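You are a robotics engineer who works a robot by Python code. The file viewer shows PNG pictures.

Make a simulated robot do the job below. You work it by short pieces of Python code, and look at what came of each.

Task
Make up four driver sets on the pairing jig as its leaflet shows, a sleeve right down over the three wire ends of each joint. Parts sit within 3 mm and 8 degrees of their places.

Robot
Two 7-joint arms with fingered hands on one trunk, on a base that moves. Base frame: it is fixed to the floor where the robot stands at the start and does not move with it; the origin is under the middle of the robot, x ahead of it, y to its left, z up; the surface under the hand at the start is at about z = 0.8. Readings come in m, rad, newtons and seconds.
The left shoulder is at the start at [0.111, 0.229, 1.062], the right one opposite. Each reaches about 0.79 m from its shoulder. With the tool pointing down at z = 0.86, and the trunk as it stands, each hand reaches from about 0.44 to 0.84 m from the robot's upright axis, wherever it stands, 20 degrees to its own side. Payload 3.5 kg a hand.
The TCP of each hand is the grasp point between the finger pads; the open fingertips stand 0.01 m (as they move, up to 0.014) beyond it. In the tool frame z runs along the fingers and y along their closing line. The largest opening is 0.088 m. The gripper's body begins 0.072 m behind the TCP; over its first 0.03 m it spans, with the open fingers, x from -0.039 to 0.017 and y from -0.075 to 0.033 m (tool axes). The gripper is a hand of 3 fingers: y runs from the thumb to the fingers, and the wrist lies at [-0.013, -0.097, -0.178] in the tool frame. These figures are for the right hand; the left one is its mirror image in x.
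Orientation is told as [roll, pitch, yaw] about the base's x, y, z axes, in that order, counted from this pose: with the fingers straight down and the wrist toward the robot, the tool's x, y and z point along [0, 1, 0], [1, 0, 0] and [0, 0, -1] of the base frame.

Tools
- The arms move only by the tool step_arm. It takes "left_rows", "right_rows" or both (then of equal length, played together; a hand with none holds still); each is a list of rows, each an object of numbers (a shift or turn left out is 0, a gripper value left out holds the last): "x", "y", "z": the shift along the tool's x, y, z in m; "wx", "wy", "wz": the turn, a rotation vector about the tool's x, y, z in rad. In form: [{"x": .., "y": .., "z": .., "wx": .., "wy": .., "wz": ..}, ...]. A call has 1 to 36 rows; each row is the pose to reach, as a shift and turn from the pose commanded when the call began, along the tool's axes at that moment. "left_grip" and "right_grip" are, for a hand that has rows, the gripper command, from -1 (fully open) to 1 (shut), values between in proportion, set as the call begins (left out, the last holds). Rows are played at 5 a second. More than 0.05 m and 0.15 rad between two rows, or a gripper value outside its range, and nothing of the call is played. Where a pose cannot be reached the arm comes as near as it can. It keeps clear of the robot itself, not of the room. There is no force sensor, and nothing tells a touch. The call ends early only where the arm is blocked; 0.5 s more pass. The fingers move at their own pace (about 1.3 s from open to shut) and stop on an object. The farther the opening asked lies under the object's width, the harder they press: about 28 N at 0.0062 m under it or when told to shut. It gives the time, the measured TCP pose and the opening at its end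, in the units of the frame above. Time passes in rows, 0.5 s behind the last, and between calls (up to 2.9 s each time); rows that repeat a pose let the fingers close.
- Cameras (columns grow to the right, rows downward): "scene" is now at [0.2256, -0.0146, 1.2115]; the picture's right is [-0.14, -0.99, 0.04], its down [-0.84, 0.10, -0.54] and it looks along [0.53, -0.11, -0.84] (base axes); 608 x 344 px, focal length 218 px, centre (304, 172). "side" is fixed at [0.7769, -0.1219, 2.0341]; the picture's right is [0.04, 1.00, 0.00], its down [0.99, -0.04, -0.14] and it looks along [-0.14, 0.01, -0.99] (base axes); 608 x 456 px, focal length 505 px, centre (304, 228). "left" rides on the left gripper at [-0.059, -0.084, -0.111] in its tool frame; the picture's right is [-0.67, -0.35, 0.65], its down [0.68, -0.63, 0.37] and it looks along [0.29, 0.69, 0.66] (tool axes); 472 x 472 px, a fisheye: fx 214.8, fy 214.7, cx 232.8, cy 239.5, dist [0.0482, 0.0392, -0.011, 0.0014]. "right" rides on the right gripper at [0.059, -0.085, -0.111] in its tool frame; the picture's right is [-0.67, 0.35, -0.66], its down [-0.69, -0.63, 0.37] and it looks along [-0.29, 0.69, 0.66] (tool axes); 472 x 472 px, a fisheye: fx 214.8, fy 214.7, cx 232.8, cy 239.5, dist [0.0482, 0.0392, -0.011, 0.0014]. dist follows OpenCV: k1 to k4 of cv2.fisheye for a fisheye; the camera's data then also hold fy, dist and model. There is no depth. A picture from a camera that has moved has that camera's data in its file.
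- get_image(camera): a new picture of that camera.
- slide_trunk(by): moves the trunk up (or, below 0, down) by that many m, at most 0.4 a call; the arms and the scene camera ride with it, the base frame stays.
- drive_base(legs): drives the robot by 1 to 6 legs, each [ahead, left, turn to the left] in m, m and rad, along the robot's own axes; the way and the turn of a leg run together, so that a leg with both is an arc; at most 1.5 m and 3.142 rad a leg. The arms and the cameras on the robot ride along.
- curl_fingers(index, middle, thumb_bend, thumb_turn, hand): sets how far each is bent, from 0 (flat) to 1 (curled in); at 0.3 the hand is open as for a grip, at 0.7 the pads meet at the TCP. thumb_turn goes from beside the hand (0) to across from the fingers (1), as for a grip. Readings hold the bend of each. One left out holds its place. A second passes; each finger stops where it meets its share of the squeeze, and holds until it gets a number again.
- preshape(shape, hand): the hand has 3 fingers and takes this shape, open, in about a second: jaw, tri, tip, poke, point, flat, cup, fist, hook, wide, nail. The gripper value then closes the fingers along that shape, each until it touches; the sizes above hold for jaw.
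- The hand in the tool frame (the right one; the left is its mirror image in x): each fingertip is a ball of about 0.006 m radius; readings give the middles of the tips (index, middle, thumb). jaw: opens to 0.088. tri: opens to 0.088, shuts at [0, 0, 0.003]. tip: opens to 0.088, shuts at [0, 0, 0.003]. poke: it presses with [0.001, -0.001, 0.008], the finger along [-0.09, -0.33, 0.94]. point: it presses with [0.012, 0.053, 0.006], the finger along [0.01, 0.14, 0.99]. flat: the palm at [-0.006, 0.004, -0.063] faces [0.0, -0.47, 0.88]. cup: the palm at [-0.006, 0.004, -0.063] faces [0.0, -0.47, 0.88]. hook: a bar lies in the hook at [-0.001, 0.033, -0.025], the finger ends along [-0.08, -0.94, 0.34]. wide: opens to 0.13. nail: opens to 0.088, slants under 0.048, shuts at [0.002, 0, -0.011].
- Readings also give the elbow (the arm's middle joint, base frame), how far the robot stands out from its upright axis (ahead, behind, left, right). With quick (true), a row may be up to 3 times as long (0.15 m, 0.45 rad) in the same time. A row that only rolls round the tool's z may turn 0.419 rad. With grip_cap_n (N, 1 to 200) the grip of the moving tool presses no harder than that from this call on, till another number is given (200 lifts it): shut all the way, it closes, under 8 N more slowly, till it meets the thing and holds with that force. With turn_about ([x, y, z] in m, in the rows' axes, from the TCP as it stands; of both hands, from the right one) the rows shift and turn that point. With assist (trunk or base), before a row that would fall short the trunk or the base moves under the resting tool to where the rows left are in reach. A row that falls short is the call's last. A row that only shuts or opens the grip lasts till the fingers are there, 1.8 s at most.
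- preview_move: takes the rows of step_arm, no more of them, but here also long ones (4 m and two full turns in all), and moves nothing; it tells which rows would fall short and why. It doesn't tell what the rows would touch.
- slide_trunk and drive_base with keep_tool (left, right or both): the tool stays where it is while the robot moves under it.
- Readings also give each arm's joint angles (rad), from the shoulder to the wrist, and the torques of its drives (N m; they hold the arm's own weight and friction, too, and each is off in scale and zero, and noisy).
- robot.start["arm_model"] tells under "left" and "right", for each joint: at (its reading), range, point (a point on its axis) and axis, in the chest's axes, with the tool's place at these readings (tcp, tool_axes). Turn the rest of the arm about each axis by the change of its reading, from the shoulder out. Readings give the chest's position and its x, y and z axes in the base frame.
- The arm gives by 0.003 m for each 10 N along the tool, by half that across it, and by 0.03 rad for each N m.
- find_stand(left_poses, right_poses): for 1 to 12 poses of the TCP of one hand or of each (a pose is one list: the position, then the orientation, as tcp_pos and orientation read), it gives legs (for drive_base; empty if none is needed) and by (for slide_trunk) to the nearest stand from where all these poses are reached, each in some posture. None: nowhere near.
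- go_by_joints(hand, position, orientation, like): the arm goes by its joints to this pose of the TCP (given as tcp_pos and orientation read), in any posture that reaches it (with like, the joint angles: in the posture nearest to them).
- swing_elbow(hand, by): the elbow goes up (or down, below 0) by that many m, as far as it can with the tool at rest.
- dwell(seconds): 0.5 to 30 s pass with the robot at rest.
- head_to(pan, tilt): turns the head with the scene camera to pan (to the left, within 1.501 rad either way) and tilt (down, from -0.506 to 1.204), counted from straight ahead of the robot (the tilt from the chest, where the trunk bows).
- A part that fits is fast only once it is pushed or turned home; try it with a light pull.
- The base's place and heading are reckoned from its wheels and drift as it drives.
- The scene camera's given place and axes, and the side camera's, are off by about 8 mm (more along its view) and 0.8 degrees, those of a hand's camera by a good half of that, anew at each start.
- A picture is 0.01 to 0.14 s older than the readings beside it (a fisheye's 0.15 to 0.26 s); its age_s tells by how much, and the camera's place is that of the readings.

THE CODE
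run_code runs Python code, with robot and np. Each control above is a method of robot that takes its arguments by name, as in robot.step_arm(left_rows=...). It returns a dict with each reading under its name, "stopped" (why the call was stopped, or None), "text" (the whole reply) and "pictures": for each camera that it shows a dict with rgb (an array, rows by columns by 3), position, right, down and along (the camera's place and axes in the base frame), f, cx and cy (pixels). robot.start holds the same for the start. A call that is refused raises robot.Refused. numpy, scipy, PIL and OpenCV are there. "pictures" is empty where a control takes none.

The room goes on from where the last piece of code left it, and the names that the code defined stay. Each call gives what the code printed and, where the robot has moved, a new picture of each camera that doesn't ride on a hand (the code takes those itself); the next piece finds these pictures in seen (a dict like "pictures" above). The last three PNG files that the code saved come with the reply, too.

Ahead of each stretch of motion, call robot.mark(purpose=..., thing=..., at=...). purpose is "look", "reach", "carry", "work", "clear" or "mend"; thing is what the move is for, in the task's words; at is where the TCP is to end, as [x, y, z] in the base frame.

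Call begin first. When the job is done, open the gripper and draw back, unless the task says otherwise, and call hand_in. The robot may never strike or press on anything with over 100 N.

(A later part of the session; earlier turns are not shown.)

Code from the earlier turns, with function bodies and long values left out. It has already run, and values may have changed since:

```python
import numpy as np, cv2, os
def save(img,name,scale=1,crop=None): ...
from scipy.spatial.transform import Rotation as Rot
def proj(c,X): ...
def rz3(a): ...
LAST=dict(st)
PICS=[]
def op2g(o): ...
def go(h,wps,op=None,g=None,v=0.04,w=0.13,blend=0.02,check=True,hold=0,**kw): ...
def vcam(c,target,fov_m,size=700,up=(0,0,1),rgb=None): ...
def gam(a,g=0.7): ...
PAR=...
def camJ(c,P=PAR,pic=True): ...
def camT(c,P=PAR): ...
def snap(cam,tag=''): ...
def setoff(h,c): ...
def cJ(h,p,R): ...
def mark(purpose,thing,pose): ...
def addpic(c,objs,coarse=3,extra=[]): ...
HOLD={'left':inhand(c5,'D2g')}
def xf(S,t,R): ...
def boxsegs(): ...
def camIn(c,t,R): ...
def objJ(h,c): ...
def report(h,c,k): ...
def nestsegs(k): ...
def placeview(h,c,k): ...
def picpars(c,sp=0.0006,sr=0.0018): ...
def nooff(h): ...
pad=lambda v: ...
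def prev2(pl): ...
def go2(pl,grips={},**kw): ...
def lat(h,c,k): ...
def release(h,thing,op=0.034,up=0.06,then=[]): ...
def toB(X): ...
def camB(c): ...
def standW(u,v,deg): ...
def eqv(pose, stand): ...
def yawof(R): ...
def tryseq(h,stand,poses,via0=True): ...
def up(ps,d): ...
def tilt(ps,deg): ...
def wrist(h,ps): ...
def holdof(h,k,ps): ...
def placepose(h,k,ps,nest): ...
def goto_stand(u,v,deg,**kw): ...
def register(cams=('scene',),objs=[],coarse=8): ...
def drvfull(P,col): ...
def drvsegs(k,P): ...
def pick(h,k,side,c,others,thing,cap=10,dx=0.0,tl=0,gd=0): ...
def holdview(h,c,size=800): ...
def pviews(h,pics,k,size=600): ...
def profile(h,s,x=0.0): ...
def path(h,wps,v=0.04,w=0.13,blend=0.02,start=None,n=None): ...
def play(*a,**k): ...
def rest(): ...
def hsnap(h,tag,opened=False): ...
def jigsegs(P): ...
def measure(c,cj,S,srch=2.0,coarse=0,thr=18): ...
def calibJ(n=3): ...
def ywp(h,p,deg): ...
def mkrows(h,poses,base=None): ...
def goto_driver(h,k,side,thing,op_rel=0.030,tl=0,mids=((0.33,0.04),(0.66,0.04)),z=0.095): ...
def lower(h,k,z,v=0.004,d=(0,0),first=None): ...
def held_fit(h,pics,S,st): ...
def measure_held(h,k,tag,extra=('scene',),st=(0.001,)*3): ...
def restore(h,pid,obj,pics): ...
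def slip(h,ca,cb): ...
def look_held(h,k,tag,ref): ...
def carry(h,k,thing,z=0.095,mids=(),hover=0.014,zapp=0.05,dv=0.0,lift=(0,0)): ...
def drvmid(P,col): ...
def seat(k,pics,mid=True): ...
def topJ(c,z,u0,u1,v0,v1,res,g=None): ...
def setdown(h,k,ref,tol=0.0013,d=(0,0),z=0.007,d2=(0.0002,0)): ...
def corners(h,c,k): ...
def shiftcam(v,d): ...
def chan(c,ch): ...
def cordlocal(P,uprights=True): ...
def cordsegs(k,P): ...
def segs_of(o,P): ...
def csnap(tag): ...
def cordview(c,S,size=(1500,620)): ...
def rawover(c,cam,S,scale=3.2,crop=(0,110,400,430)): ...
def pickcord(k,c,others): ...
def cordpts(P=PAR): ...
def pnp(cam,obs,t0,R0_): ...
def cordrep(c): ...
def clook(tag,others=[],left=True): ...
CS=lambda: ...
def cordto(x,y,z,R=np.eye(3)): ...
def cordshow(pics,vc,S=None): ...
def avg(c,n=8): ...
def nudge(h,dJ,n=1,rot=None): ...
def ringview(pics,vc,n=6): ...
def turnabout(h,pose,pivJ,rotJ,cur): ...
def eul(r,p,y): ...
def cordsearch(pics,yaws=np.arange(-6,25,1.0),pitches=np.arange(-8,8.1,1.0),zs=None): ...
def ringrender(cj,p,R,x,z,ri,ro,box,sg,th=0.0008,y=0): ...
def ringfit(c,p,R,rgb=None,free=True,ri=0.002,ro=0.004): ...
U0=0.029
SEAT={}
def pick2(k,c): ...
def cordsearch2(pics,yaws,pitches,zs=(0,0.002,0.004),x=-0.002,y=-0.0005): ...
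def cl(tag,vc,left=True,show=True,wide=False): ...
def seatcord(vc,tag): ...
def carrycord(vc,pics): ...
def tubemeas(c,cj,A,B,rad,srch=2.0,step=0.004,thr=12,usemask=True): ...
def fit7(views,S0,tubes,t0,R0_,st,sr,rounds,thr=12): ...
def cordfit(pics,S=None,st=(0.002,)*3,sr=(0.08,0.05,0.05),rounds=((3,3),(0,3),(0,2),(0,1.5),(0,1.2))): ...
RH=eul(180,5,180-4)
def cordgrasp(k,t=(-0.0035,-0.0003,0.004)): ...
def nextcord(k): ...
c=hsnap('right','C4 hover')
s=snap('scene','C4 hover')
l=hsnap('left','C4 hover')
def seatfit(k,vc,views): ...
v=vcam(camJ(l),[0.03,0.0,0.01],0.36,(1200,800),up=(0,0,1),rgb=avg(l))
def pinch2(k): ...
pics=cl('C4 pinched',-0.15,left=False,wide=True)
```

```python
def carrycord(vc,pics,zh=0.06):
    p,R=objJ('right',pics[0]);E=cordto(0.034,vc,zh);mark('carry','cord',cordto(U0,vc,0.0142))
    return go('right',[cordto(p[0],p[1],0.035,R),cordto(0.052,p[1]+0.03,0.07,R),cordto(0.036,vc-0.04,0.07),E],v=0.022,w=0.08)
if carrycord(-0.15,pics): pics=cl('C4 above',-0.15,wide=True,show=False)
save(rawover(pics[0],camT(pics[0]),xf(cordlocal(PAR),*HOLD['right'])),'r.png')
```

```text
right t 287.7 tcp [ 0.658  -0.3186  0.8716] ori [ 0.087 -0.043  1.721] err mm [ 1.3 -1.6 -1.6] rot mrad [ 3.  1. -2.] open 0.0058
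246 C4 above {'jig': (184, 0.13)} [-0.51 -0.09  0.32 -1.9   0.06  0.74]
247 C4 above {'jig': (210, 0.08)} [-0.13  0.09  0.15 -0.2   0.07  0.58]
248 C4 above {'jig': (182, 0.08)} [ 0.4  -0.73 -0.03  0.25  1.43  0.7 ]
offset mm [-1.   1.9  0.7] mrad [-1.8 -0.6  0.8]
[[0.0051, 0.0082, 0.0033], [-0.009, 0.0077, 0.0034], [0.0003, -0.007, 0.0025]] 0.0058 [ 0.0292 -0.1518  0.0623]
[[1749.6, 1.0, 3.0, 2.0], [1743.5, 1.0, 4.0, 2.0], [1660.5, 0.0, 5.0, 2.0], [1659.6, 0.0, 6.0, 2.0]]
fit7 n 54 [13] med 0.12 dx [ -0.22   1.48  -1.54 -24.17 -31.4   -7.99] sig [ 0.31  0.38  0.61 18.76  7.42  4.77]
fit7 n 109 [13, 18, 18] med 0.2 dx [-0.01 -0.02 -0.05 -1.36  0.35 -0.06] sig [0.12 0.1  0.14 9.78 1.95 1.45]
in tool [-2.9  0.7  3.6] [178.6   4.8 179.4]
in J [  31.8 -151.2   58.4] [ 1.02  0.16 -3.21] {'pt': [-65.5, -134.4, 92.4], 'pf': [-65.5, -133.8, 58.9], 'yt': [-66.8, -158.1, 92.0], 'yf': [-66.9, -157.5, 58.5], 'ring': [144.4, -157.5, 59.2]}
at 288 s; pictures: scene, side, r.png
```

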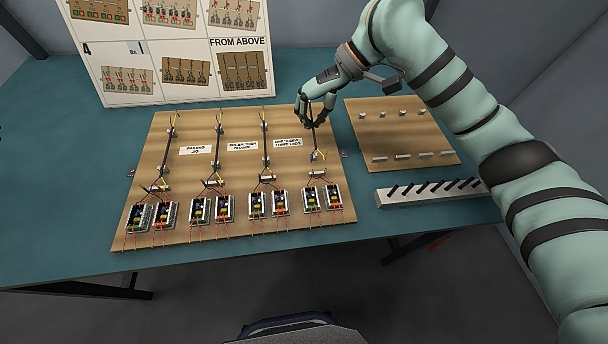

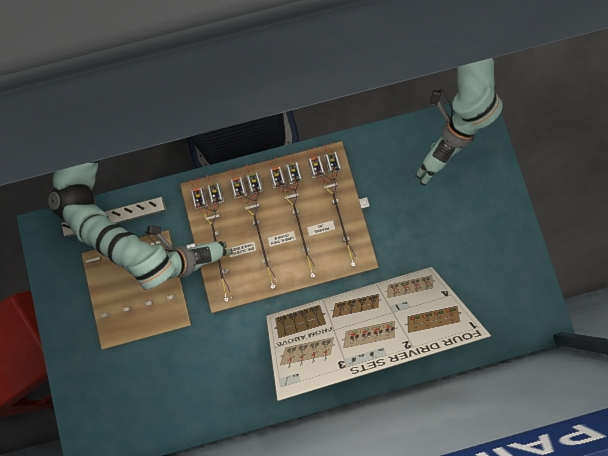

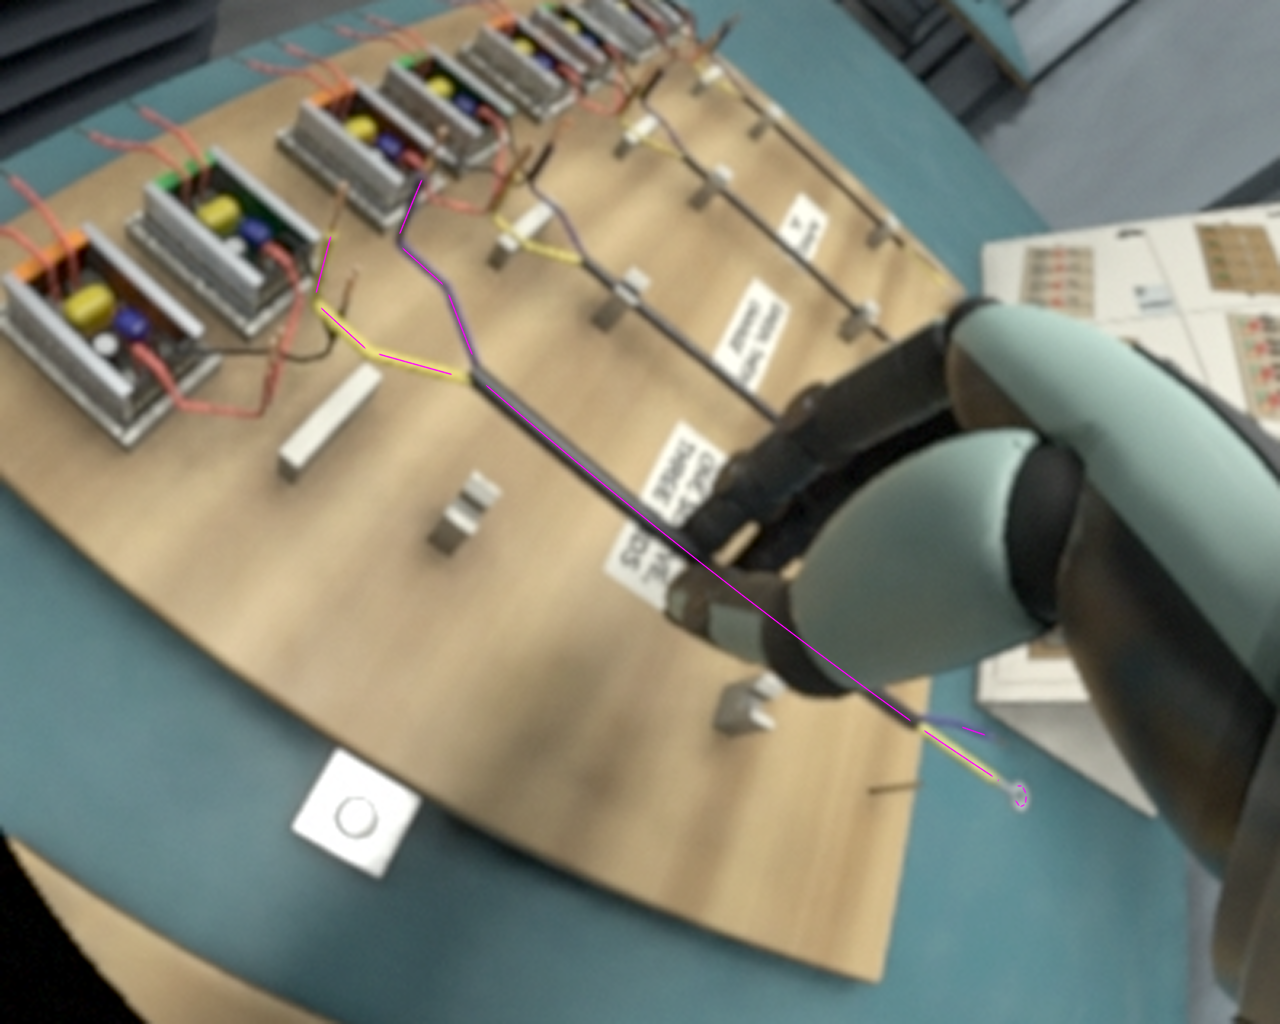

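```python
go('right',[cordto(0.032,-0.15,0.049,eul(0,0,-0.3)),cordto(0.0318,-0.15,0.04),cordto(0.0298,-0.15,0.028)],v=0.01,w=0.06,blend=0.004)
pics=cl('C4 low',-0.15,show=False);cordshow(pics,-0.15)
```

```text
right t 289.6 tcp [ 0.6545 -0.3185  0.8432] ori [ 0.084 -0.023  1.777] err mm [ 0.  -2.1  0.4] rot mrad [ 1.  1. -2.] open 0.0058
249 C4 low {'jig': (185, 0.19)} [-0.47  0.49 -0.67 -1.88  1.23  0.92]
250 C4 low {'jig': (204, 0.09)} [-0.15  0.04  0.18 -0.13  0.17  0.5 ]
251 C4 low {'jig': (179, 0.09)} [ 0.39 -0.71 -0.1   0.03  1.46  0.78]
offset mm [-0.3  2.4 -0.1] mrad [ 1.2 -1.7  1.3]
[[0.0051, 0.0082, 0.0033], [-0.009, 0.0077, 0.0034], [0.0003, -0.007, 0.0025]] 0.0058 [ 0.0264 -0.1511  0.0327]
[[1665.5, -0.4, 4.8, 3.6], [1660.8, 0.6, 4.8, 3.6], [1659.2, 1.6, 1.8, 3.6], [1653.5, 0.6, 3.8, 3.6]]
fit7 n 53 [14] med 0.08 dx [ -0.14   0.13  -0.09 -14.74  -3.32   8.98] sig [ 0.35  0.4   0.63 19.82  8.18  5.44]
fit7 n 98 [14, 17, 7] med 0.12 dx [  0.16  -0.36   0.5  -13.35   4.28   2.73] sig [0.12 0.1  0.16 9.71 2.27 1.52]
in tool [-2.9  0.4  3.2] [178.3   4.7 179.8]
in J [  29.  -150.6   29.3] [-0.42  0.17 -0.36] {'pt': [-69.0, -137.9, 63.0], 'pf': [-69.1, -138.1, 29.5], 'yt': [-69.2, -161.6, 63.1], 'yf': [-69.3, -161.9, 29.6], 'ring': [141.8, -151.3, 29.9]}
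at 290 s; pictures: scene, side, c.png
```

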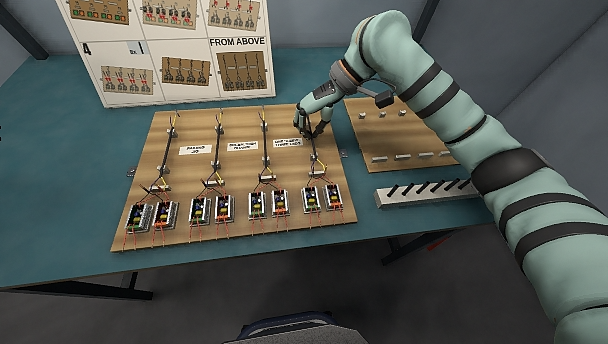

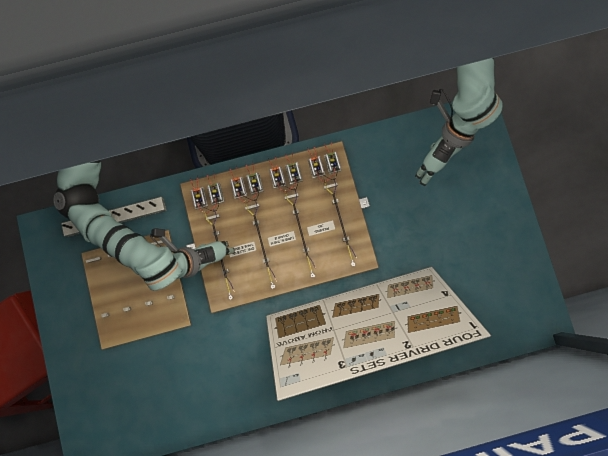

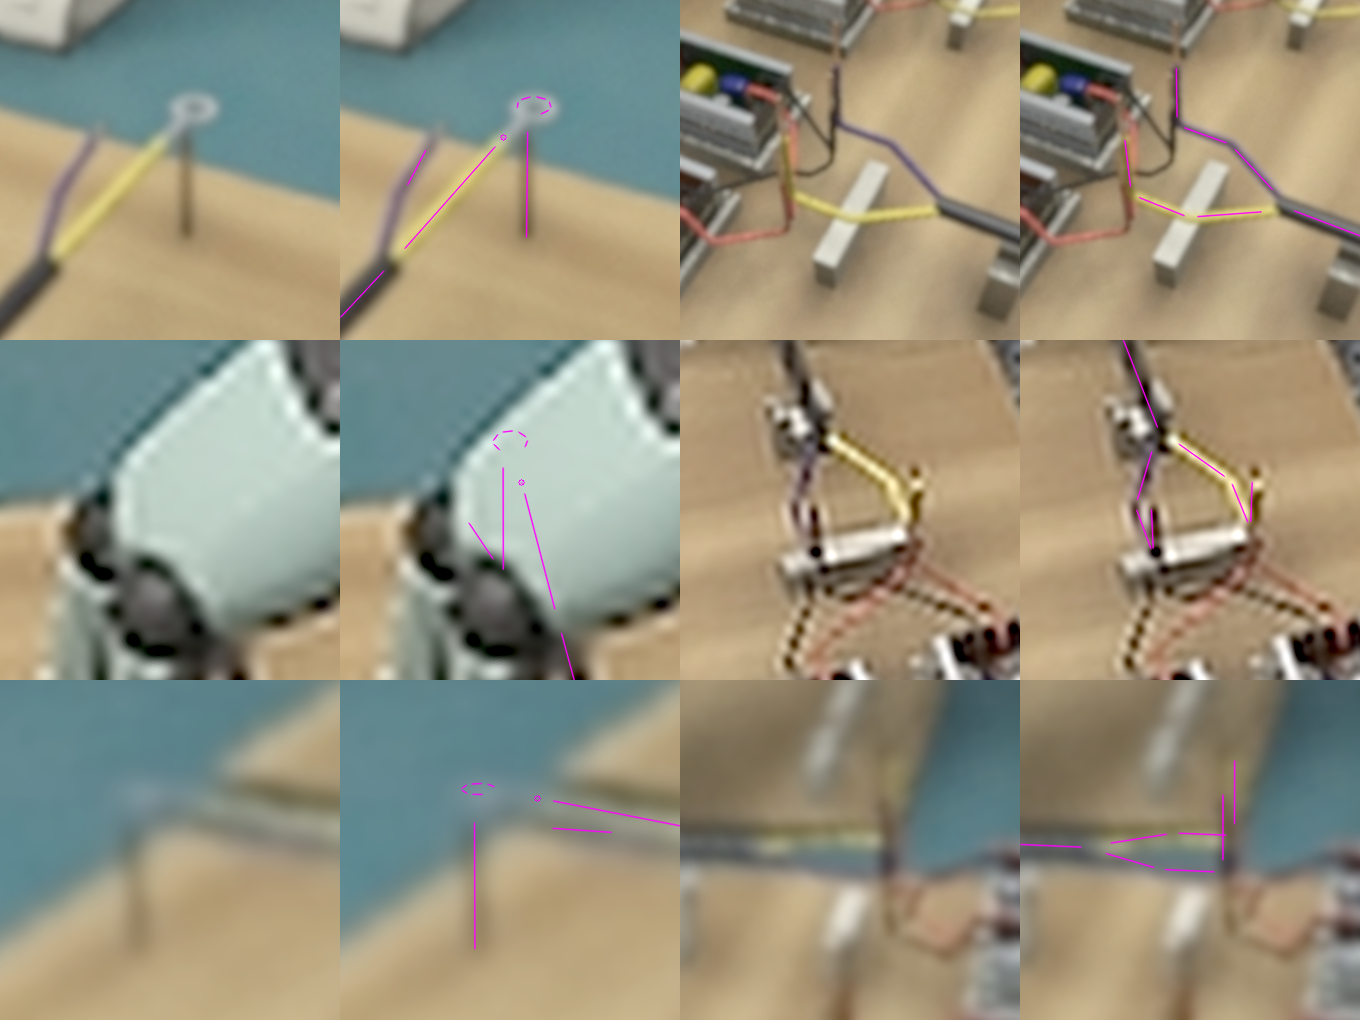

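```python
go('right',[cordto(0.0292,-0.15,0.0245)],v=0.0025,w=0.02)
pics=cl('C4 near pin',-0.15);
```

```text
right t 291.0 tcp [ 0.656  -0.3197  0.8393] ori [ 0.084 -0.032  1.786] err mm [ 1.4 -3.9  1.3] rot mrad [2. 4. 1.] open 0.0058
252 C4 near pin {'jig': (182, 0.2)} [-0.5   0.92  0.17 -1.7   0.35  1.11]
253 C4 near pin {'jig': (205, 0.09)} [-0.12  0.02  0.15 -0.07  0.17  0.53]
254 C4 near pin {'jig': (169, 0.1)} [ 0.44 -0.47 -0.38 -1.36  1.39  0.51]
offset mm [-1.  2. -1.] mrad [ 0.4 -4.3 -0.9]
[[0.0051, 0.0082, 0.0033], [-0.009, 0.0077, 0.0034], [0.0003, -0.007, 0.0025]] 0.0058 [ 0.0274 -0.1503  0.0287]
[[1707.8, 1.2, 3.7, 1.2], [1693.1, 1.2, 3.7, 3.2], [1681.6, 0.2, 4.7, 3.2], [1675.4, 0.2, 3.7, 3.2]]
fit7 n 53 [14] med 0.11 dx [ -0.11   0.17  -2.23 -28.84 -20.3  -14.81] sig [ 0.32  0.41  0.64 18.94  8.11  5.17]
fit7 n 98 [14, 17, 7] med 0.11 dx [-0.01 -0.1   0.12 -2.25 -0.18 -0.21] sig [0.12 0.11 0.16 9.67 2.26 1.54]
in tool [-2.9  0.5  3.3] [178.3   4.9 179.6]
in J [  30.1 -149.7   25.2] [ 0.04 -0.05  0.27] {'pt': [-68.2, -138.3, 58.6], 'pf': [-68.2, -138.3, 25.1], 'yt': [-68.1, -162.0, 58.6], 'yf': [-68.1, -162.0, 25.1], 'ring': [142.9, -149.1, 26.4]}
frame diff 5.008431
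frame diff 3.7954283
at 291 s; pictures: scene, side, d.png, r.png
```

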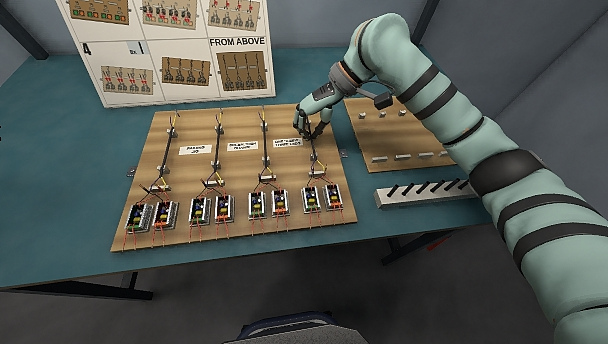

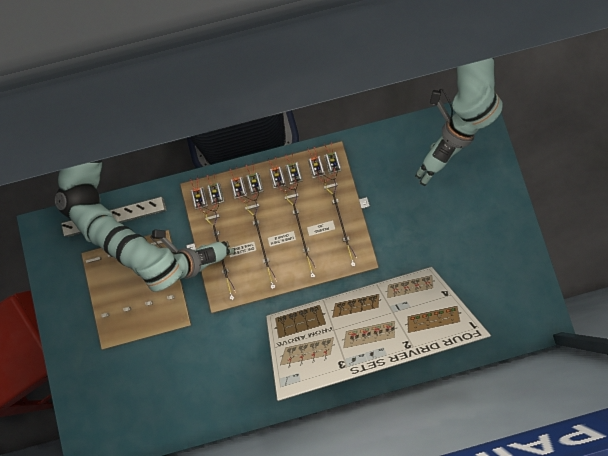

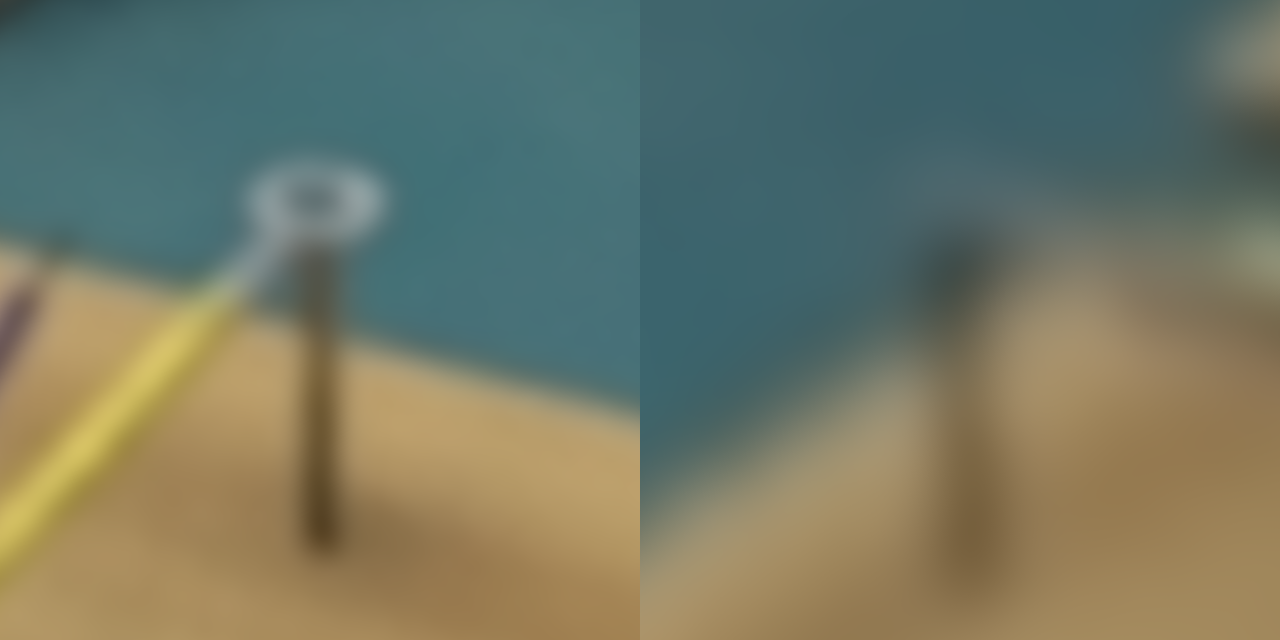

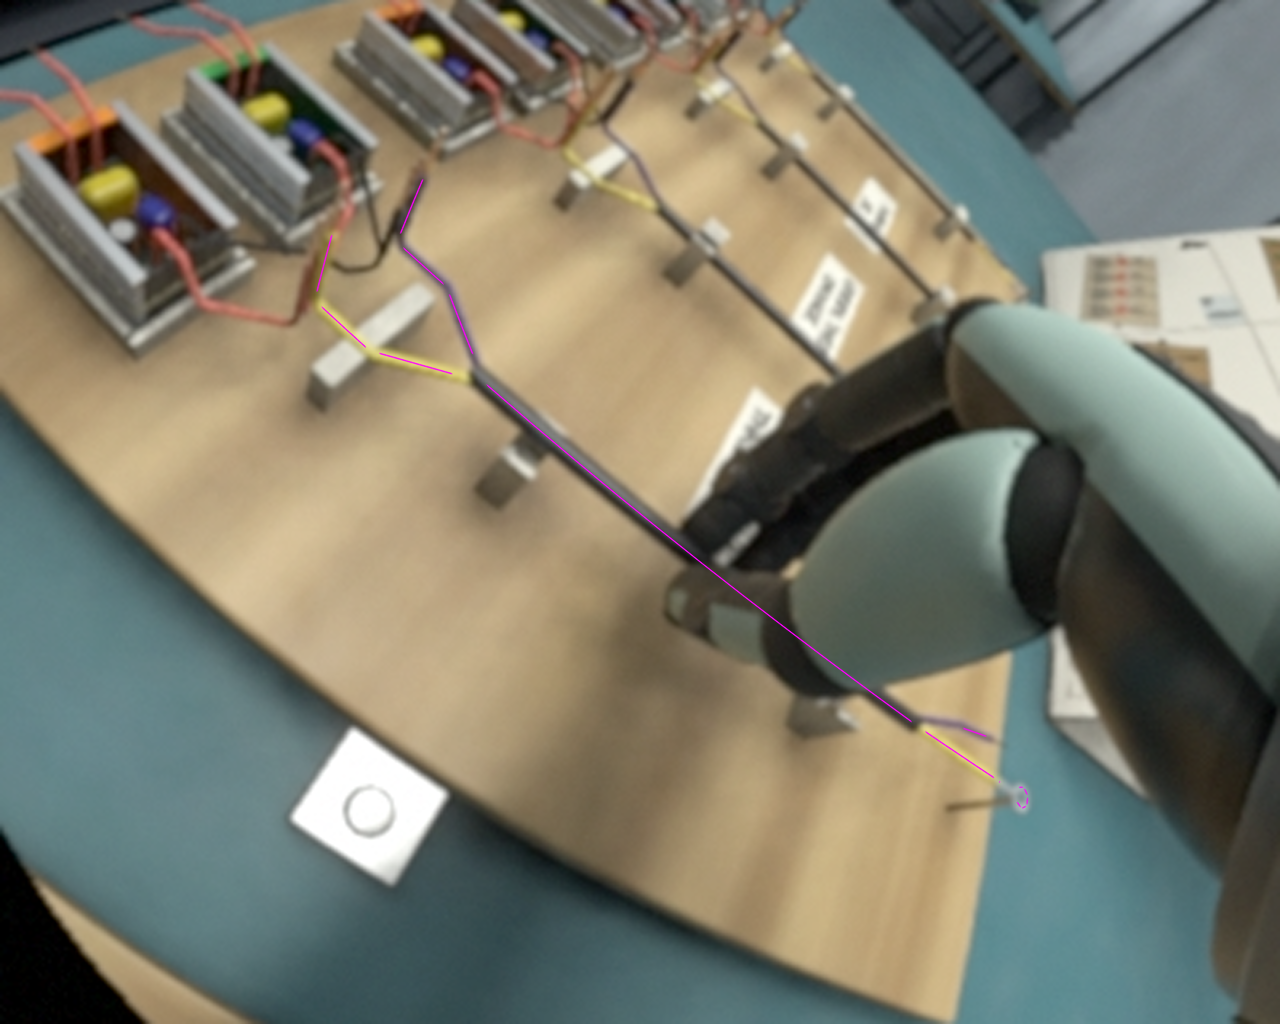

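```python
go('right',[cordto(0.0291,-0.15,0.0243,eul(0,0,0.05))],v=0.002,w=0.02)
pics=cl('C4 near pin 2',-0.15);
```

```text
right t 292.3 tcp [ 0.6555 -0.3188  0.8375] ori [ 0.084 -0.032  1.786] err mm [ 1.8 -2.5  0.4] rot mrad [2. 3. 5.] open 0.0058
255 C4 near pin 2 {'jig': (181, 0.18)} [-0.21  0.2  -0.17 -2.1  -0.07  0.2 ]
256 C4 near pin 2 {'jig': (207, 0.08)} [-0.1   0.03  0.15  0.09  0.25  0.5 ]
257 C4 near pin 2 {'jig': (166, 0.09)} [ 0.45 -0.67 -0.1  -0.04  1.58  0.56]
offset mm [-0.9  2.3 -0.5] mrad [-0.1 -3.1 -5.1]
[[0.0051, 0.0082, 0.0033], [-0.009, 0.0077, 0.0034], [0.0003, -0.007, 0.0025]] 0.0058 [ 0.0262 -0.1508  0.0274]
[[1697.7, 0.4, 3.9, 1.3], [1682.2, 0.4, 2.9, 3.3], [1681.6, 0.4, 3.9, 3.3], [1679.9, 1.4, 1.9, 3.3]]
fit7 n 56 [14] med 0.13 dx [ -0.14  -0.03  -1.96 -27.24 -12.15  -9.09] sig [ 0.35  0.45  0.7  20.33  8.62  5.75]
fit7 n 101 [14, 17, 10] med 0.16 dx [-0.05 -0.02 -0.02 -0.18 -0.5  -0.64] sig [ 0.13  0.11  0.16 10.04  2.19  1.59]
in tool [-2.9  0.5  3.3] [ 178.5    4.6 -179.8]
in J [  28.8 -150.3   23.9] [ 0.16  0.21 -0.25] {'pt': [-69.2, -138.0, 57.8], 'pf': [-69.3, -137.9, 24.3], 'yt': [-69.3, -161.8, 57.7], 'yf': [-69.4, -161.7, 24.2], 'ring': [141.6, -150.8, 24.5]}
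frame diff 2.9301565
frame diff 1.6761662
at 293 s; pictures: scene, side, d.png, r.png
```

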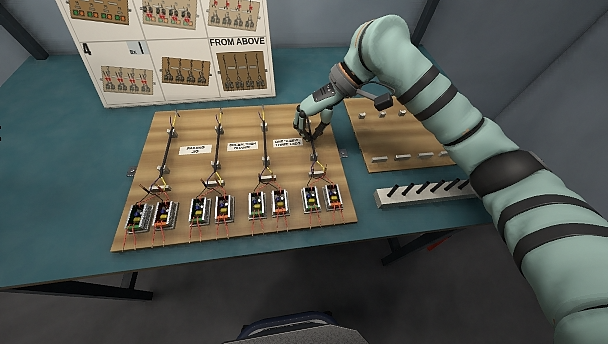

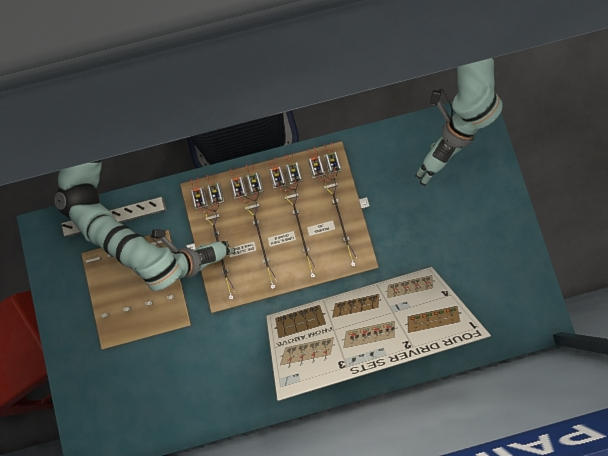

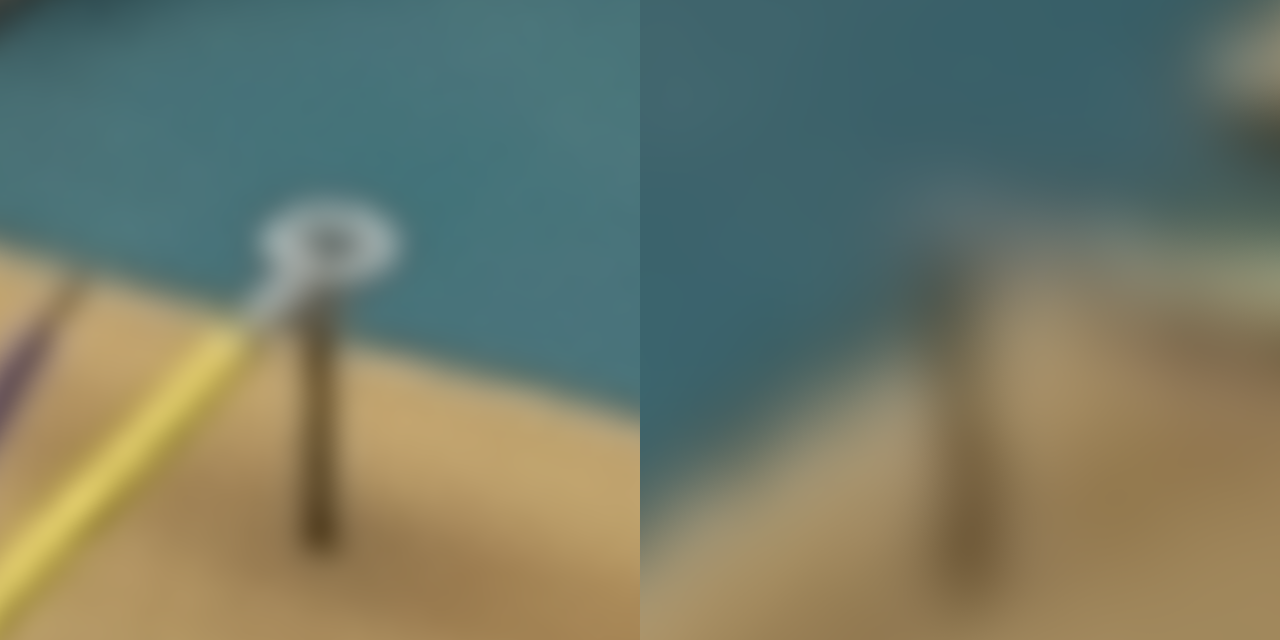

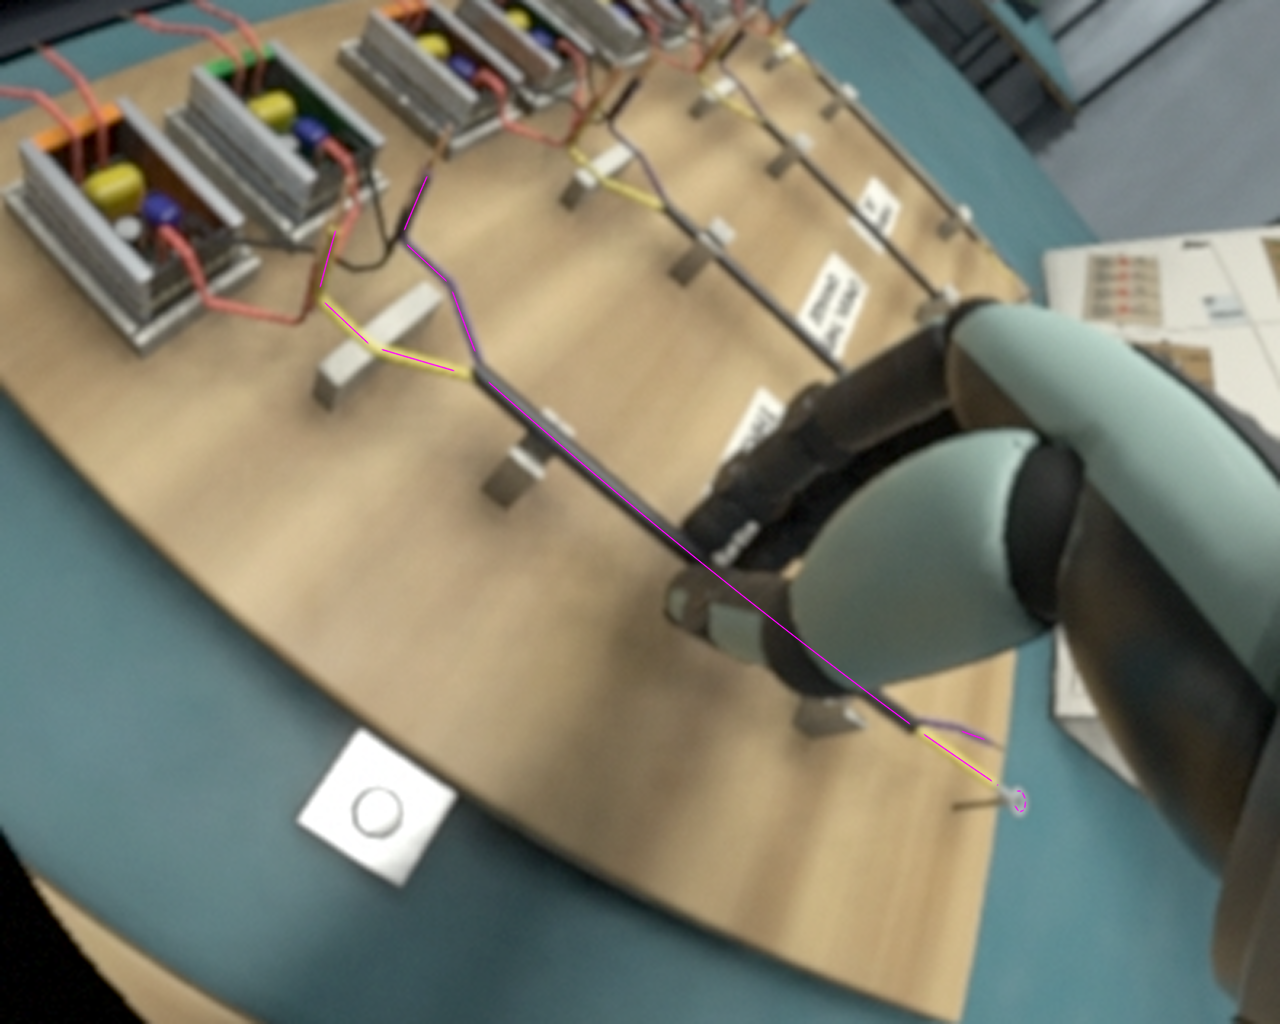

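```python
play({'right':[nudge('right',[0.0002,0.0005,-0.0006]),nudge('right',[0.0003,0.0005,-0.002]),nudge('right',[0.0004,0.0005,-0.0038])]})
pics=cl('C4 down',-0.15);
```

```text
right t 293.7 tcp [ 0.6548 -0.3186  0.8354] ori [ 0.083 -0.029  1.787] err mm [ 0.8 -2.9  2.1] rot mrad [-0.  1.  6.] open 0.0047
258 C4 down {'jig': (181, 0.18)} [-0.1   0.78 -0.73 -1.61  0.37 -0.  ]
259 C4 down {'jig': (209, 0.09)} [-0.11  0.04  0.12  0.07  0.21  0.57]
260 C4 down {'jig': (173, 0.11)} [ 0.3  -1.03  0.22  1.75  1.25  0.82]
offset mm [-0.4  2.1 -1.4] mrad [-0.4 -2.7 -5.3]
[[0.0051, 0.0082, 0.0033], [-0.009, 0.0077, 0.0034], [0.0007, -0.0062, 0.0029]] 0.0054 [ 0.0262 -0.15    0.0244]
[[1699.4, 0.8, 3.6, 3.3], [1685.7, -0.2, 4.6, 3.3], [1680.9, 0.8, 4.6, 3.3], [1665.0, 0.8, 3.6, 1.3]]
fit7 n 53 [14] med 0.13 dx [  0.1    0.65  -0.81  -0.09 -30.77 -17.03] sig [ 0.32  0.41  0.64 19.79  8.34  5.17]
fit7 n 98 [14, 17, 11] med 0.2 dx [ 0.16 -0.14  0.18 -7.41  5.4   3.44] sig [ 0.13  0.11  0.17 10.24  2.31  1.62]
in tool [-3.2  1.   3.9] [179.6   5.1 180. ]
in J [  29.  -148.9   20.3] [ 1.34 -0.27 -0.04] {'pt': [-69.3, -137.8, 53.6], 'pf': [-69.1, -137.0, 20.1], 'yt': [-69.3, -161.5, 53.0], 'yf': [-69.2, -160.7, 19.5], 'ring': [141.8, -149.0, 21.9]}
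frame diff 3.0402079
frame diff 5.915613
at 294 s; pictures: scene, side, d.png, r.png
```

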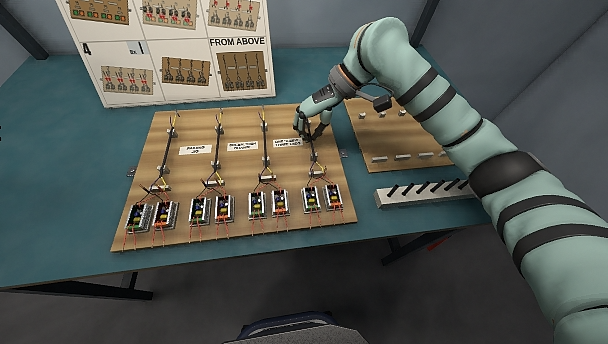

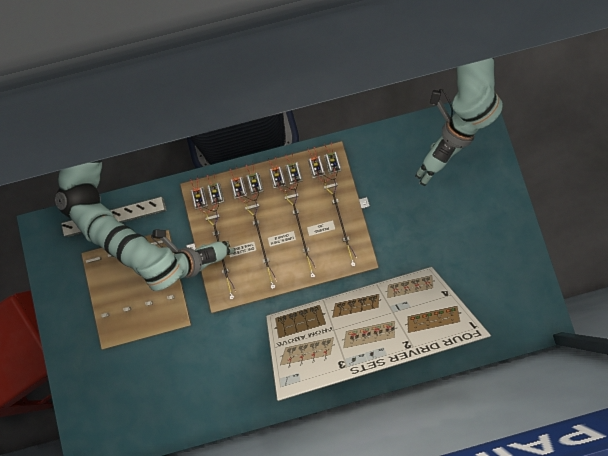

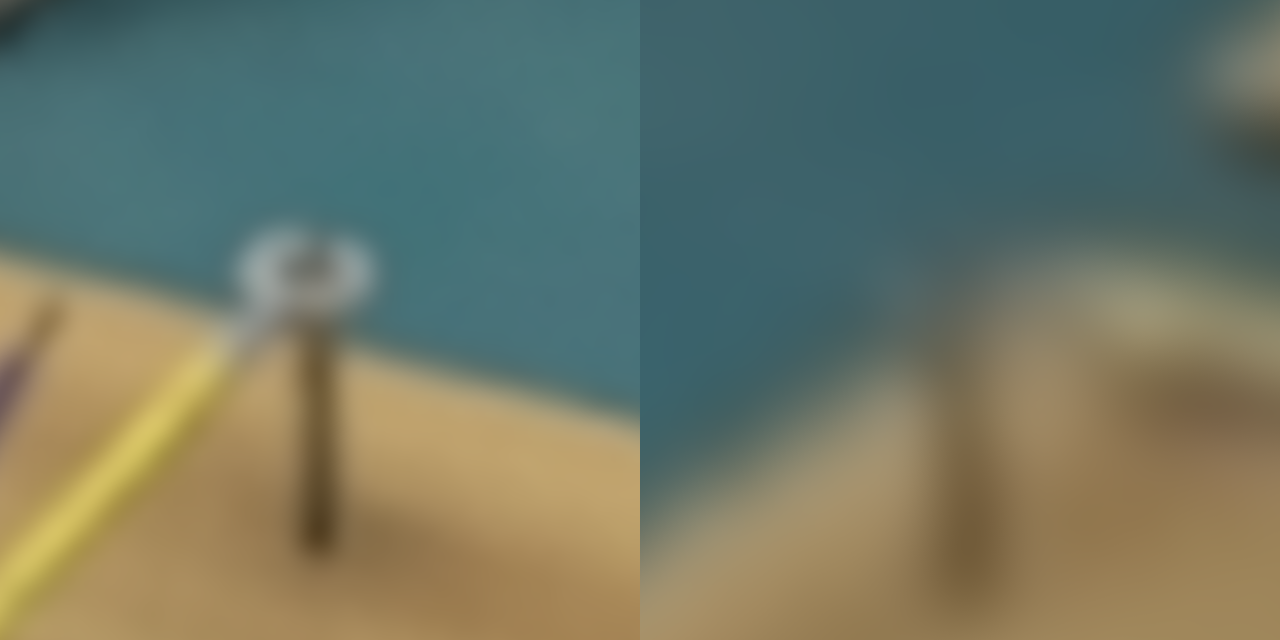

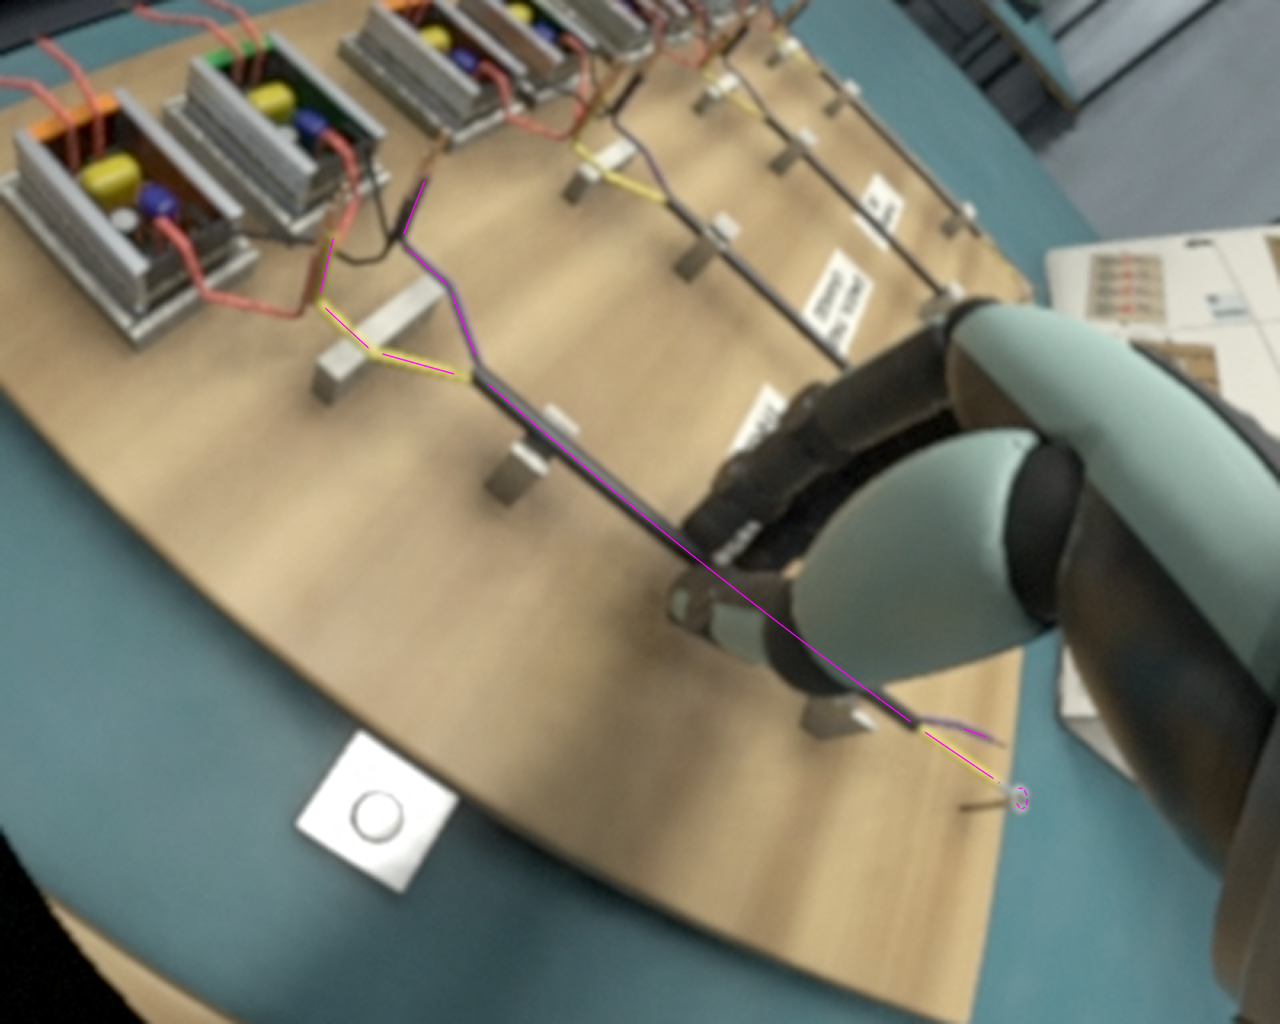

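```python
go('right',[cordto(0.0289,-0.1498,0.0185,eul(0.5,0,0)),cordto(0.0289,-0.1498,0.0139,eul(0.3,0,0))],v=0.003,w=0.02,blend=0.001)
pics=cl('C4 seated',-0.15,show=False);cordshow(pics,-0.15)
```

```text
right t 295.4 tcp [ 0.6552 -0.3185  0.828 ] ori [ 0.089 -0.014  1.781] err mm [ 1.1 -1.9  1.1] rot mrad [ 3.  3. -1.] open 0.0057
261 C4 seated {'jig': (169, 0.16)} [ 0.31 -0.63 -0.46  0.55 -1.03  0.6 ]
262 C4 seated {'jig': (210, 0.08)} [-0.12  0.07  0.15 -0.03  0.15  0.61]
263 C4 seated {'jig': (180, 0.09)} [ 0.38 -0.78  0.03  0.53  1.35  0.71]
offset mm [-0.9  2.5 -0.9] mrad [-4.7 -2.5  2. ]
[[0.0051, 0.0082, 0.0033], [-0.009, 0.0077, 0.0034], [0.0007, -0.0062, 0.0029]] 0.0057 [ 0.0265 -0.1513  0.0175]
[[1668.0, 2.0, 2.1, 1.9], [1659.1, 1.0, 4.1, 3.9], [1657.5, 2.0, 3.1, 1.9], [1640.5, 1.0, 3.1, 3.9]]
fit7 n 47 [10] med 0.13 dx [ -0.09   0.73  -1.99 -45.69 -18.1   -7.93] sig [ 0.31  0.46  0.71 20.76  8.09  5.4 ]
fit7 n 100 [11, 17, 18] med 0.2 dx [ -0.28  -0.57   0.76  15.1  -28.84 -20.18] sig [0.12 0.11 0.15 9.65 2.4  1.76]
in tool [-2.8  1.2  3.1] [178.3   4.8 179.5]
in J [  29.  -150.2   14.2] [-0.71  0.19  0.06] {'pt': [-69.0, -138.0, 47.9], 'pf': [-69.1, -138.4, 14.4], 'yt': [-69.0, -161.7, 48.2], 'yf': [-69.1, -162.1, 14.7], 'ring': [141.8, -150.0, 14.9]}
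at 296 s; pictures: scene, side, c.png
```

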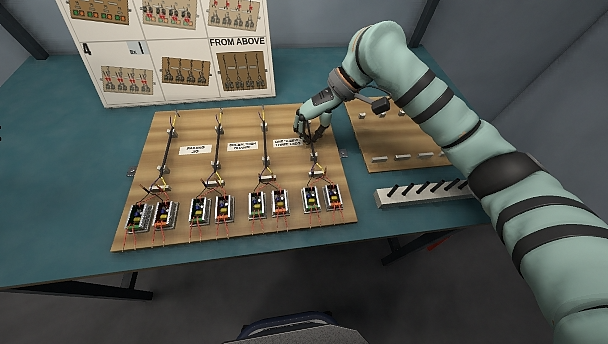

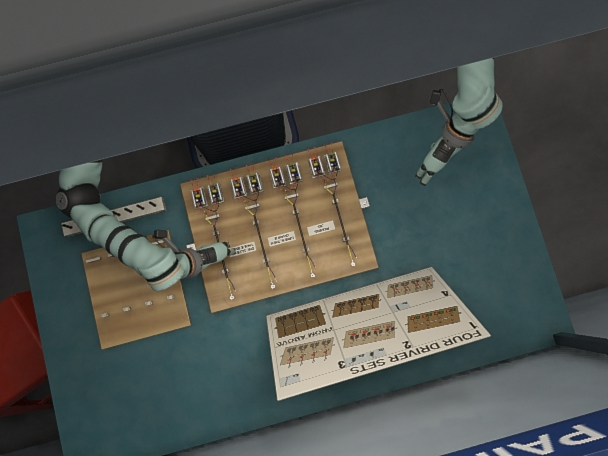

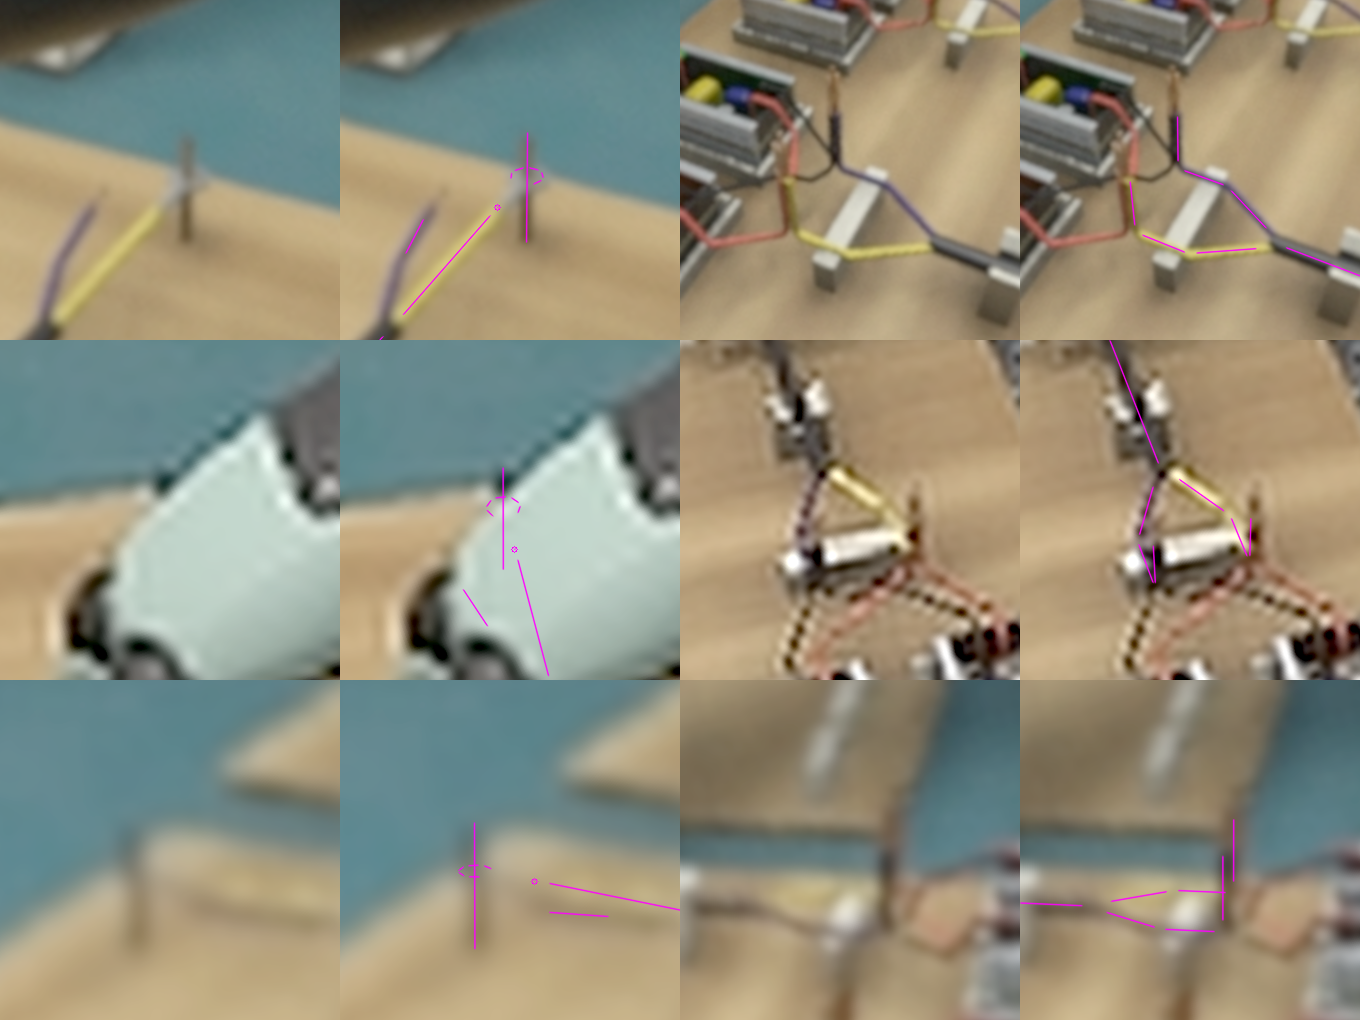

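```python
pl=PICS if isinstance(PICS,list) else list(PICS.values());PI={c['id']:c for c in pl}
out=[]
for i,tg in ((121,(-0.125,-0.28,0.025)),(186,(-0.125,-0.31,0.025)),(210,(-0.125,-0.37,0.025)),(240,(-0.125,-0.43,0.025))):
    v=vcam(camJ(PI[i]),tg,0.09,(640,640),up=(0,0,1));im=gam(v['rgb'],0.55)
    for k in range(8):
        for z in (0.008,0.045):
            uv=proj(v,np.array([-0.125,-0.28-0.03*k,z]));cv2.circle(im,tuple(np.round(uv).astype(int)),3,(255,0,255),1)
    out.append(im);print(i,camJ(PI[i])['position'])
save(np.vstack([np.hstack(out[:2]),np.hstack(out[2:])]),'c.png')
v=vcam(camJ(PI[241]),(-0.125,-0.385,0.025),0.24,(1200,600),up=(0,0,1));save(gam(v['rgb'],0.7),'s.png')
```

```text
121 [-0.0112 -0.344   0.1755]
186 [-0.005  -0.4118  0.1574]
210 [-0.0001 -0.4698  0.1568]
240 [-0.0009 -0.5256  0.1549]
at 296 s; pictures: c.png, s.png
```

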